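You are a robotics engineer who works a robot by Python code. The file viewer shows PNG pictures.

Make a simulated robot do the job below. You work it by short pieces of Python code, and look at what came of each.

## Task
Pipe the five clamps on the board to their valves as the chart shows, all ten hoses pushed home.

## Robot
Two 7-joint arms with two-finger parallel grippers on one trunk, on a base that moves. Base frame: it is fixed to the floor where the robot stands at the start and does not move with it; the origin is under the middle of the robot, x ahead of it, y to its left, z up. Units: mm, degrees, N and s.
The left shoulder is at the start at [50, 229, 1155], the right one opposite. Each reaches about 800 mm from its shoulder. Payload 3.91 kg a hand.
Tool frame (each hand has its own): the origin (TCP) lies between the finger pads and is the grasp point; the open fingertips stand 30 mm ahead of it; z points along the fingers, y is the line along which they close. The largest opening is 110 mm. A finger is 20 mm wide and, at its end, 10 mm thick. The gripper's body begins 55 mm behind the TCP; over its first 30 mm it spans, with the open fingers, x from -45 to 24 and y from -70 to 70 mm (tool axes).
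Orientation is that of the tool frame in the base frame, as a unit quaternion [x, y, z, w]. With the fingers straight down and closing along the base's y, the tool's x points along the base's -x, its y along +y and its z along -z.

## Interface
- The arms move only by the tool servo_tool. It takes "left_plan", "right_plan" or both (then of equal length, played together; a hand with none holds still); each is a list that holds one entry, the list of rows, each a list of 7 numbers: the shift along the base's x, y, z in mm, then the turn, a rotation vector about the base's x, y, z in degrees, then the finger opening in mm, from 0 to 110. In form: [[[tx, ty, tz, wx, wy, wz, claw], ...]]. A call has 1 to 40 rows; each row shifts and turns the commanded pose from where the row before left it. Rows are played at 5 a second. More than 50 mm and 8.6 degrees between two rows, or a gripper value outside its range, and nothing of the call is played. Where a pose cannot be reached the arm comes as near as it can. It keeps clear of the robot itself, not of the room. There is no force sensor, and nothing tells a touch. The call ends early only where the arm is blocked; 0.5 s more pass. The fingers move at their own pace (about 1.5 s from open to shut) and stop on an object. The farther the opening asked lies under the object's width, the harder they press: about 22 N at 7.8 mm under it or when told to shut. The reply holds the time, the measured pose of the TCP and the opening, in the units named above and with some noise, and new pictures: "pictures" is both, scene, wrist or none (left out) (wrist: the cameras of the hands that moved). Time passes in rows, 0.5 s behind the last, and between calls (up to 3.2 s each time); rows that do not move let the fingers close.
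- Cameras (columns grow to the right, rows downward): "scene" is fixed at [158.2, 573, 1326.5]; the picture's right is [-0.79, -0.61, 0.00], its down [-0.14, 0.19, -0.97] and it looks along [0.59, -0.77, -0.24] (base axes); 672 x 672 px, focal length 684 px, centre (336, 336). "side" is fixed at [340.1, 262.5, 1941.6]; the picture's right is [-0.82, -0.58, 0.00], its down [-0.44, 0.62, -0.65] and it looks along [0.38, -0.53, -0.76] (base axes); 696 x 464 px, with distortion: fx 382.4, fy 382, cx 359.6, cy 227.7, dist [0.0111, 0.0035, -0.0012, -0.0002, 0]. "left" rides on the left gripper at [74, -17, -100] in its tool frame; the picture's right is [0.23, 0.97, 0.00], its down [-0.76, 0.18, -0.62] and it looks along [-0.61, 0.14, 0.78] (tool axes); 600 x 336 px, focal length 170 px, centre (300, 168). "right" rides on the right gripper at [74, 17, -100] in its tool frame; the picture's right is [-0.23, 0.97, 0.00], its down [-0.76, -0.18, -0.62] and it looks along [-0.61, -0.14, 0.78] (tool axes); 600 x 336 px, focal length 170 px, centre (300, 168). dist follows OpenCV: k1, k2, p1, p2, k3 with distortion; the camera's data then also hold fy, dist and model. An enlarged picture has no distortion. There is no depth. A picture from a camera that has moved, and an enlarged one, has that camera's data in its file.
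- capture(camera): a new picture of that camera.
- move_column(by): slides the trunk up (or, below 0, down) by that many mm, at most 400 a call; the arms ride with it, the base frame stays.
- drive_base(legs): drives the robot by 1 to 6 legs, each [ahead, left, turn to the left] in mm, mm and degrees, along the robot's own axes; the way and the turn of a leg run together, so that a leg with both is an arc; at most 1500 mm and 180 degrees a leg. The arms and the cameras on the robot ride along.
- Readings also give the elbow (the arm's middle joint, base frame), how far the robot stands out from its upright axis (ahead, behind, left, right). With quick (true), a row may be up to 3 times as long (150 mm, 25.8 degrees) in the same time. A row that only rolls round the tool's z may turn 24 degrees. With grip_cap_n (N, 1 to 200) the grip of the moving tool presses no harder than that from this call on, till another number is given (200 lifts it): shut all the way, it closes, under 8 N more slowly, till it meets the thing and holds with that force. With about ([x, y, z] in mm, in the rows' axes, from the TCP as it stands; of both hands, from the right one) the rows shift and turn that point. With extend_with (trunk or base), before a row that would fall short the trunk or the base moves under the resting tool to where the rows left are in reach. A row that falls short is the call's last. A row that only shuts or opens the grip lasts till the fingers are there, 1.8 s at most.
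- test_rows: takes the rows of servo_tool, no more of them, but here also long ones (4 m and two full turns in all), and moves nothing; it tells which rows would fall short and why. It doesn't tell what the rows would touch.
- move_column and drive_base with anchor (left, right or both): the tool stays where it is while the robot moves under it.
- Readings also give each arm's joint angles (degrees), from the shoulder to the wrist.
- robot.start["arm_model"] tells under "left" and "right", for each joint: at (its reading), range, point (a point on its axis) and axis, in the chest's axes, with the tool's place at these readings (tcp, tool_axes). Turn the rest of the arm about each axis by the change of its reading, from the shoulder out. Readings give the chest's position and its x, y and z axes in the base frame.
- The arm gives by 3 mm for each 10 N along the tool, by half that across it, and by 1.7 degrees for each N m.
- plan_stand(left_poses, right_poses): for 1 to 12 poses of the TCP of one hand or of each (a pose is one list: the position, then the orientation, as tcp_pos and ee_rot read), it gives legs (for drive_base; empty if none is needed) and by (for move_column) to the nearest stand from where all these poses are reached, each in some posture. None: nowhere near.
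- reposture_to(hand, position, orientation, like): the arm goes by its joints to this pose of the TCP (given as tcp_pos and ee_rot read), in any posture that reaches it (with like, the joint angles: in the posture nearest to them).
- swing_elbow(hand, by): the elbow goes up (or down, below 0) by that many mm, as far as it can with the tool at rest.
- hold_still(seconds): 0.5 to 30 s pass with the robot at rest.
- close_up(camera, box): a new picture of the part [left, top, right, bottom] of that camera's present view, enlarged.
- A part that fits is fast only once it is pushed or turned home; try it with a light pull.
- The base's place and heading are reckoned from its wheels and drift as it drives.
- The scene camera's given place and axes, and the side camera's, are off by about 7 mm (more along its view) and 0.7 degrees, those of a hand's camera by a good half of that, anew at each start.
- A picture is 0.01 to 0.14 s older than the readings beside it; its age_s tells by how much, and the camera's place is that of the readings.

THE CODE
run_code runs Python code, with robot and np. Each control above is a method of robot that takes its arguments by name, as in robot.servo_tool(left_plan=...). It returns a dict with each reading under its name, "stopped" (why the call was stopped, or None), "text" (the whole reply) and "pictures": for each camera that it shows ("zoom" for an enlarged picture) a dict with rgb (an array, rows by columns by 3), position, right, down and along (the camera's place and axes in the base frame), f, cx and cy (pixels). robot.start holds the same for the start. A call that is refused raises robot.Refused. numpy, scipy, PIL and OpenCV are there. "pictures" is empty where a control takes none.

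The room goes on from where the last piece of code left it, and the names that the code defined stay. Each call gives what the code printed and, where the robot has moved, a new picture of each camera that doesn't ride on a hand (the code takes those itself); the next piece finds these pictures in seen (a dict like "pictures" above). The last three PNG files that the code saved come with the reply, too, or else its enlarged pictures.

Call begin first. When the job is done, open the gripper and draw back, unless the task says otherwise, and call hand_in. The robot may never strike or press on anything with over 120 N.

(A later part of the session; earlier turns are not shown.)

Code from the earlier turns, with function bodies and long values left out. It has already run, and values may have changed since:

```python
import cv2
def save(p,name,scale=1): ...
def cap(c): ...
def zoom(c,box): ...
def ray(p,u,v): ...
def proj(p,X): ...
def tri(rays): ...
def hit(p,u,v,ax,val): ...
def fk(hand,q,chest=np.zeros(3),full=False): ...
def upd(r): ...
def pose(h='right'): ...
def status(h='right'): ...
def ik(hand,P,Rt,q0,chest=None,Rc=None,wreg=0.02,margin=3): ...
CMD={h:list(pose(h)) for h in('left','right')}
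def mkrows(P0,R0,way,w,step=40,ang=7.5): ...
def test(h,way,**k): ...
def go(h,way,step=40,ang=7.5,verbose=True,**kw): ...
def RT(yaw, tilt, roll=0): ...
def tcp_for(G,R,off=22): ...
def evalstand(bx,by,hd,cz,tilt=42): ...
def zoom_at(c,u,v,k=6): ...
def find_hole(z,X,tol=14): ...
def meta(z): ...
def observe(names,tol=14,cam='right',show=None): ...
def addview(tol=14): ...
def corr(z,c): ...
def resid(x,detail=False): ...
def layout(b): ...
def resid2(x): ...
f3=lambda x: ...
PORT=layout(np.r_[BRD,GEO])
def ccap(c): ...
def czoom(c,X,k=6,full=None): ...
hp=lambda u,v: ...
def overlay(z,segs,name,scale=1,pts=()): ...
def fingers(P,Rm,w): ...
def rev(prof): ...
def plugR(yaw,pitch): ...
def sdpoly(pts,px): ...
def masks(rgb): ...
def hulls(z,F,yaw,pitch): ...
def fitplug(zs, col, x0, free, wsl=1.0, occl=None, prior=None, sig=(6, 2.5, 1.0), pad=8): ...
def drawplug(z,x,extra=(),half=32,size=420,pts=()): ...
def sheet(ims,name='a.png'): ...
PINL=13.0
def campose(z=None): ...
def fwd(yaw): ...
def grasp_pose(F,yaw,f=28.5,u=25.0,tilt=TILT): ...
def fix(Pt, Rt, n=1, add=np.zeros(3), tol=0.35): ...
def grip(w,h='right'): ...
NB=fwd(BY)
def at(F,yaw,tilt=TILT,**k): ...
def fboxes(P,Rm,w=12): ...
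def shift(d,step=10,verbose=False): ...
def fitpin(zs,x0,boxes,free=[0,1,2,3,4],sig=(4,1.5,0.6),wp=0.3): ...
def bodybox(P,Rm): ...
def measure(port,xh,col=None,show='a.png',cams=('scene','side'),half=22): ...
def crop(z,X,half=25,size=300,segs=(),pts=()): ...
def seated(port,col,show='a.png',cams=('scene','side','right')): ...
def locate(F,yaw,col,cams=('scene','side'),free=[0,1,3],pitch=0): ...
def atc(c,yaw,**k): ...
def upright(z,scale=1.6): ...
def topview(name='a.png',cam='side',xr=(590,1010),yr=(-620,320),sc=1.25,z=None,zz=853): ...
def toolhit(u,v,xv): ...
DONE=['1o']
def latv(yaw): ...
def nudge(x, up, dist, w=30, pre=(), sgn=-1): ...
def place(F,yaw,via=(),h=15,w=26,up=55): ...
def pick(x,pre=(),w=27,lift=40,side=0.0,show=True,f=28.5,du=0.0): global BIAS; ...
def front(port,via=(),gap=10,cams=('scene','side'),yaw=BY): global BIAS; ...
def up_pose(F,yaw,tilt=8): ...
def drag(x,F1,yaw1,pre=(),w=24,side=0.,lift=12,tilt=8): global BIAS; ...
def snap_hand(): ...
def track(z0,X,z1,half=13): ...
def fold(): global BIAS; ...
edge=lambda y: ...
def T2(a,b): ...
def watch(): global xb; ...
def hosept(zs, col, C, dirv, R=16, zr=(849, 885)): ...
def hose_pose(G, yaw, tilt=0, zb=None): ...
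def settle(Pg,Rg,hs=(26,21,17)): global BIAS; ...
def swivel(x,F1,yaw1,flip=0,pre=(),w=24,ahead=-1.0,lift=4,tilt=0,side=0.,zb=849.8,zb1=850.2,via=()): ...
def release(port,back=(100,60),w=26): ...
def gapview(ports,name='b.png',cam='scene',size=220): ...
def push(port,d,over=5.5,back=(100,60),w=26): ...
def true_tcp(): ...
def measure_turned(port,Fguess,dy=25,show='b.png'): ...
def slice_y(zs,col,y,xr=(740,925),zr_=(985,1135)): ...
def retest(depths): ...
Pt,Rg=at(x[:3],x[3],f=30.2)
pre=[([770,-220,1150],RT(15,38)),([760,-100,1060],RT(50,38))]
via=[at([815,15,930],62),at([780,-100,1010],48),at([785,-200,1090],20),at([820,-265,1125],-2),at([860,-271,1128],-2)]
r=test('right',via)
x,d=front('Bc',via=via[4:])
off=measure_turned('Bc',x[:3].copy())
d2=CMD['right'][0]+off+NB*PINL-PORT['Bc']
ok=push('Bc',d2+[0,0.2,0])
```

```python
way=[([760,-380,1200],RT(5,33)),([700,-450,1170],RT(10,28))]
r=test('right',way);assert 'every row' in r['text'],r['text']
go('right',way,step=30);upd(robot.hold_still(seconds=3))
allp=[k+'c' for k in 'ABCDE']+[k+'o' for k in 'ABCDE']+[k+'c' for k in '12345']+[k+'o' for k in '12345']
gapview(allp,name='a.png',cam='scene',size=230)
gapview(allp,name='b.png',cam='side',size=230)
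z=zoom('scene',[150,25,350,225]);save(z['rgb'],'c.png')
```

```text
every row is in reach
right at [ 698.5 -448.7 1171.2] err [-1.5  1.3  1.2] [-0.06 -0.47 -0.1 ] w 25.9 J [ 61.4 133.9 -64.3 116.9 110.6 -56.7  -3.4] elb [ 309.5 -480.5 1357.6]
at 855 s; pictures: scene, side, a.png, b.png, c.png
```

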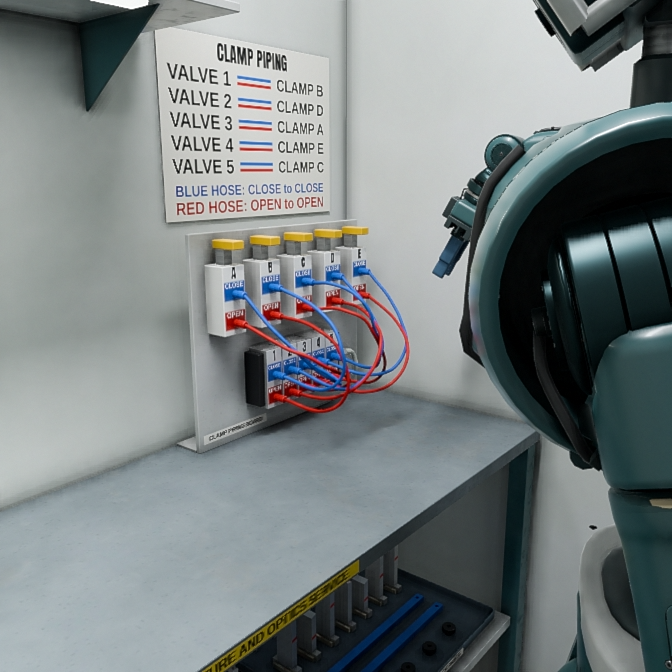

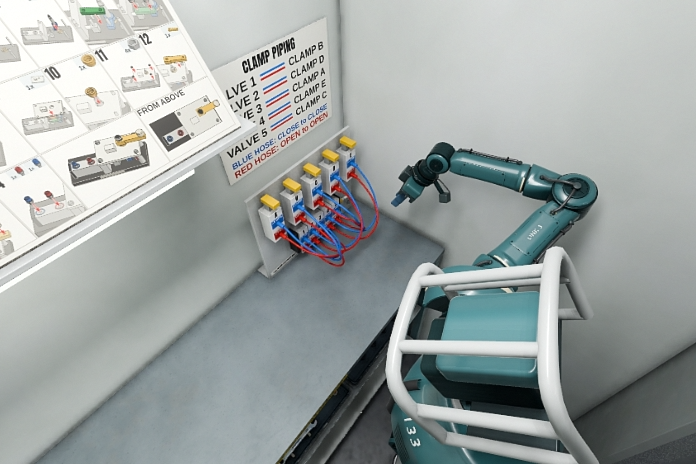

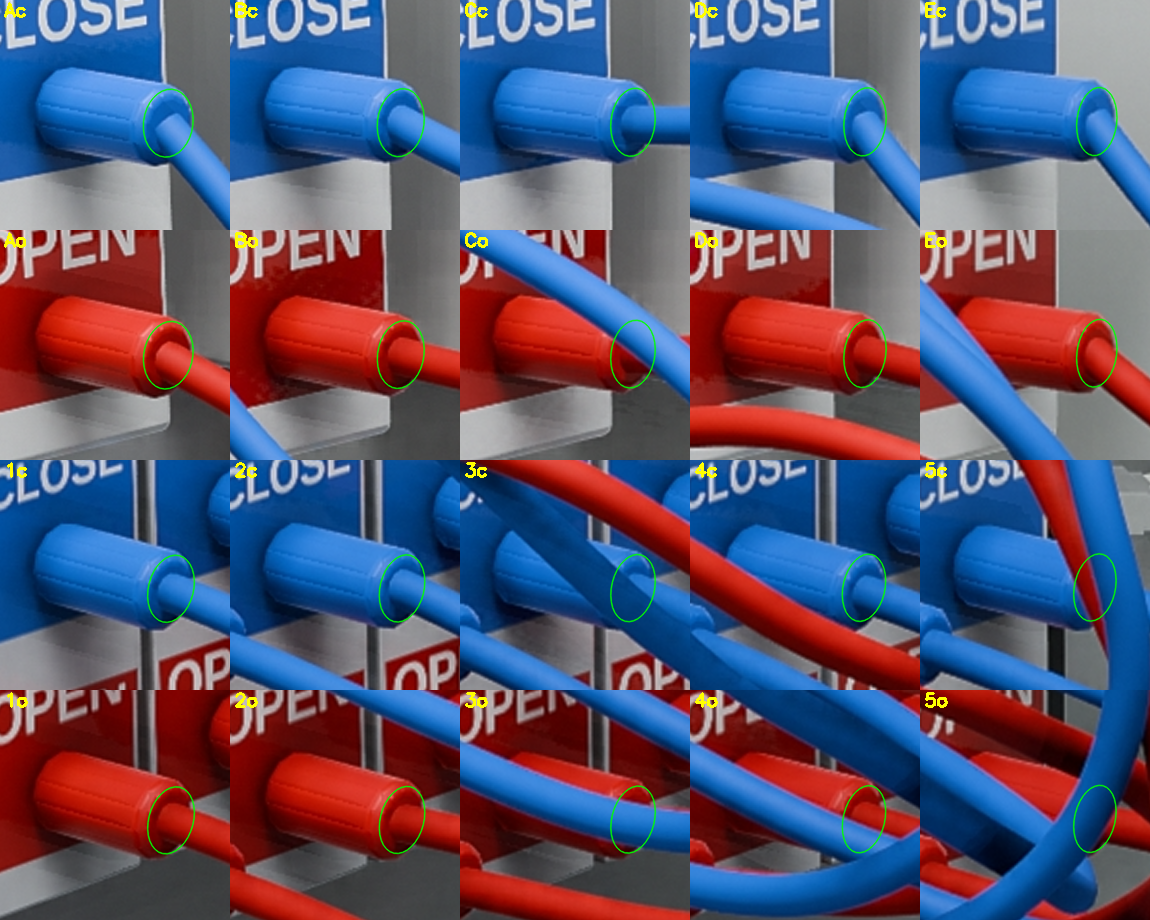

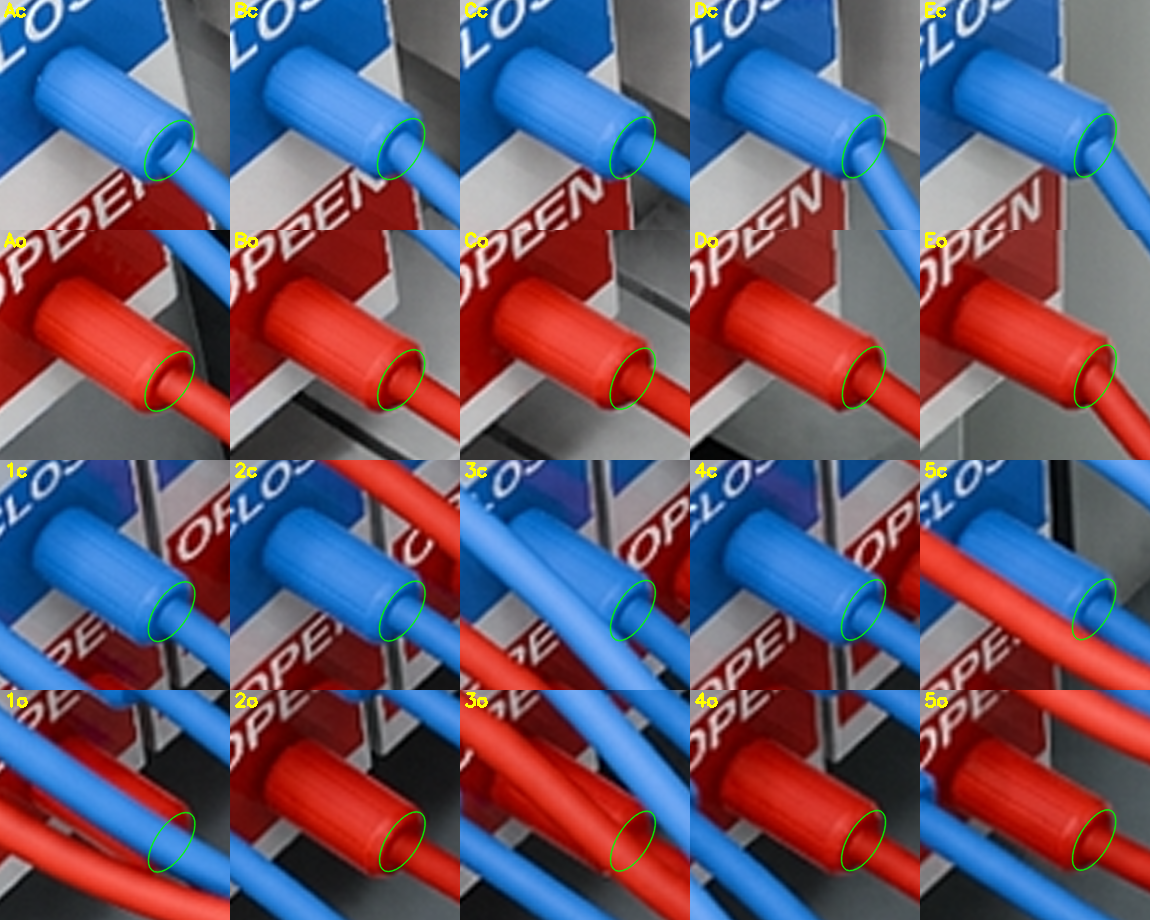

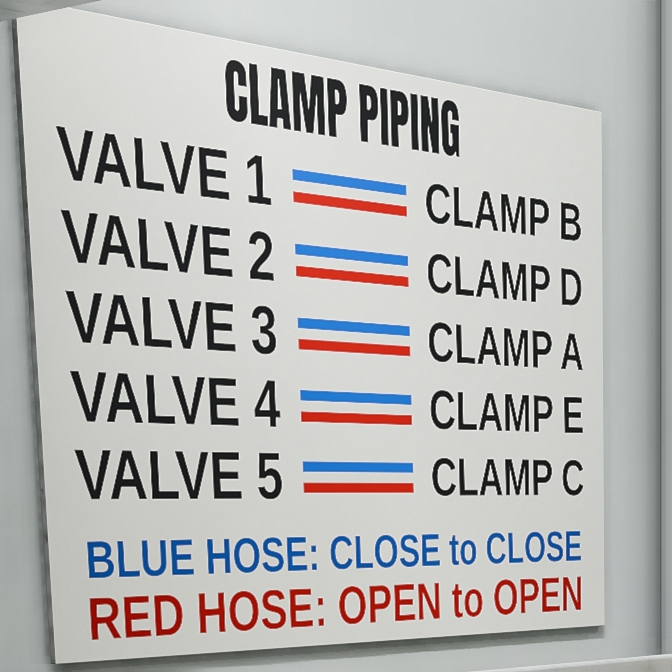

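```python
grip(110);upd(robot.hold_still(seconds=1))
z1=zoom('scene',[215,240,425,430]);z2=zoom('side',[262,160,392,280]);z3=czoom('right',[900,-360,1000],k=2.2)
big=lambda z,h:cv2.resize(z['rgb'],(int(z['rgb'].shape[1]*h/z['rgb'].shape[0]),h),interpolation=cv2.INTER_CUBIC)
save(big(z1,900),'a.png');save(big(z2,900),'b.png');save(big(z3,600),'c.png');status()
```

```text
right tcp [698.8, -448.5, 1171.3] q [-0.083, 0.966, 0.018, 0.243] w 109.6 J [61.3, 133.9, -64.1, 116.9, 110.5, -56.7, -3.2] elb [311.5, -479.4, 1358.6] chest [264.1, -2.6, 1252.7] t 857.0
at 857 s; pictures: scene, side, a.png, b.png, c.png
```

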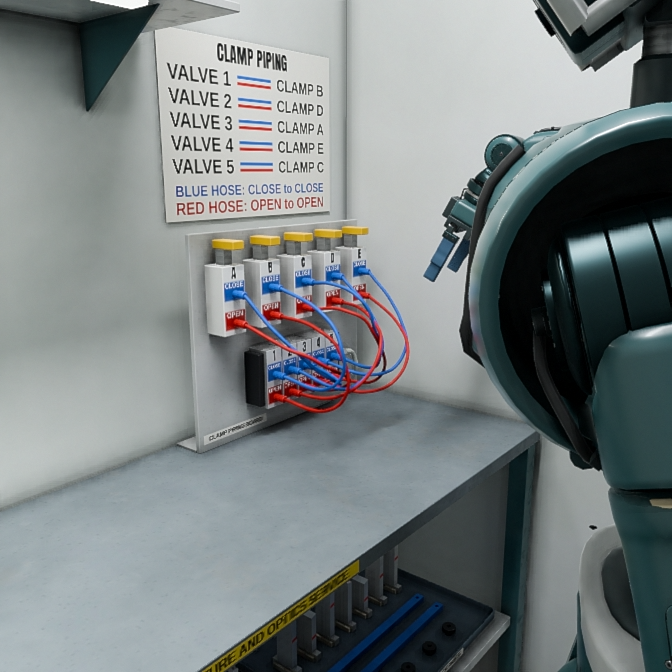

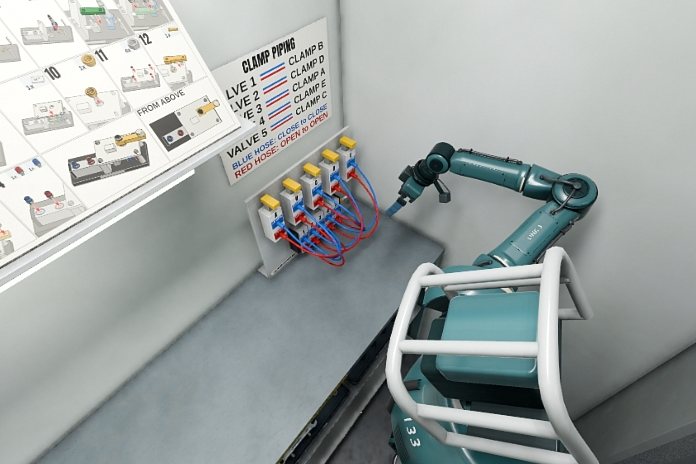

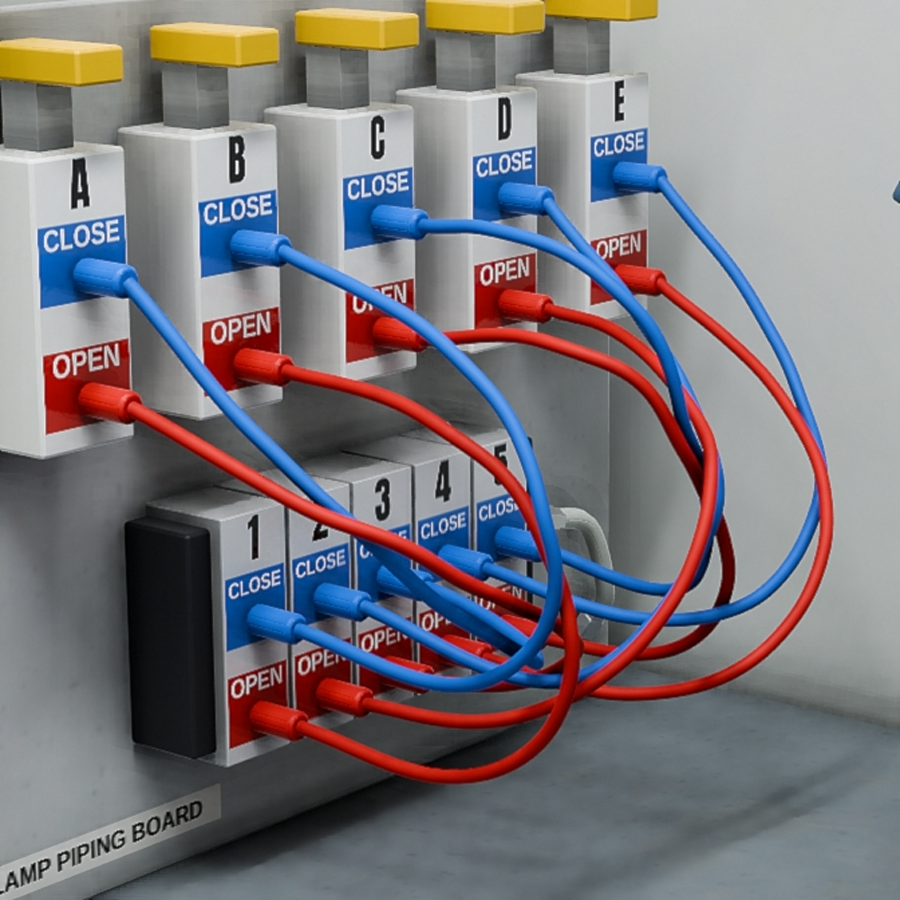

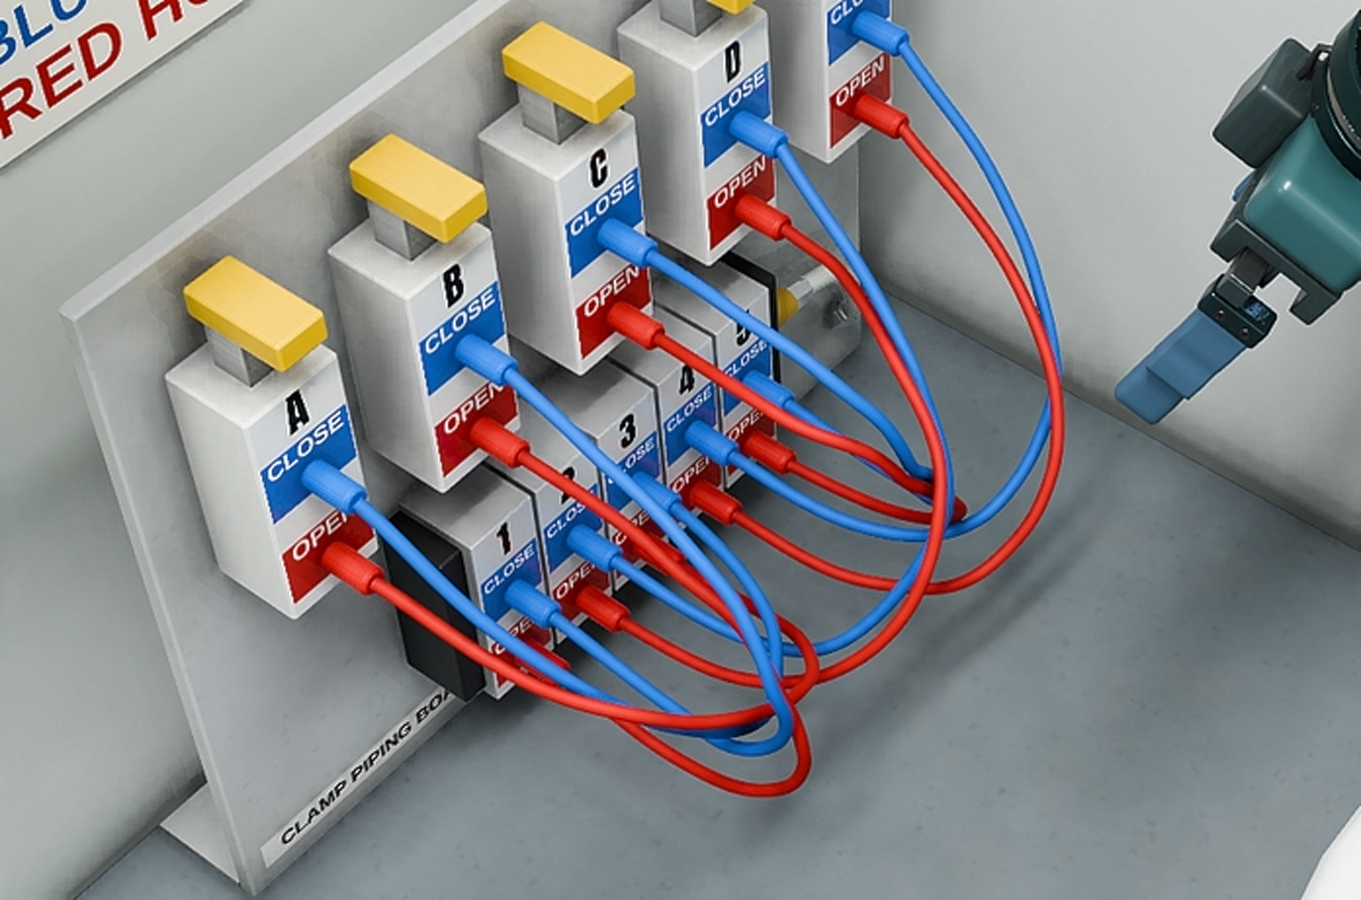

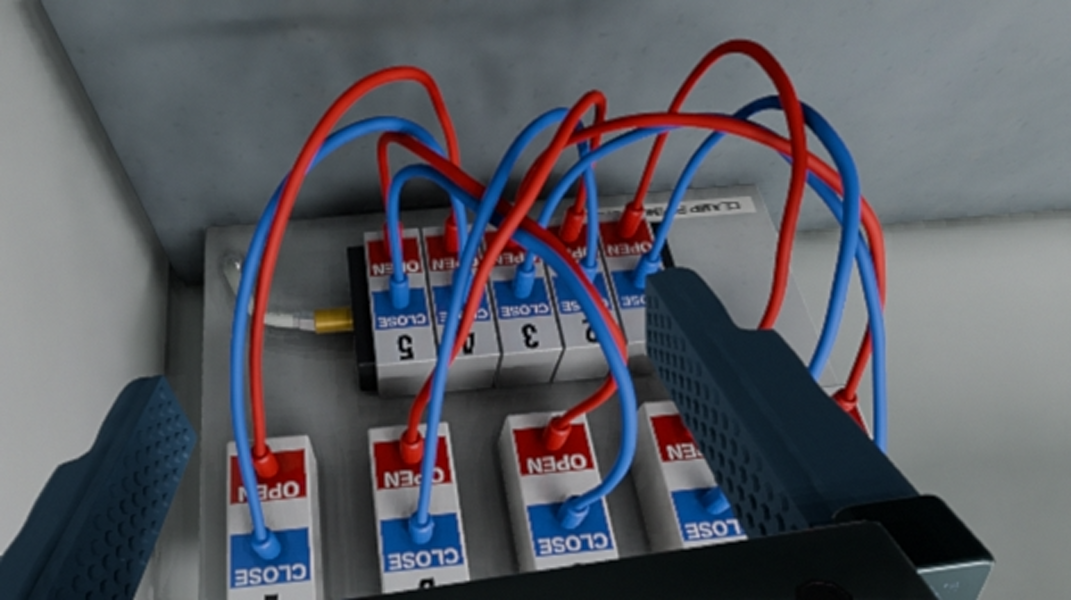

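Request:
hand_in()

```text
Handed in.
```

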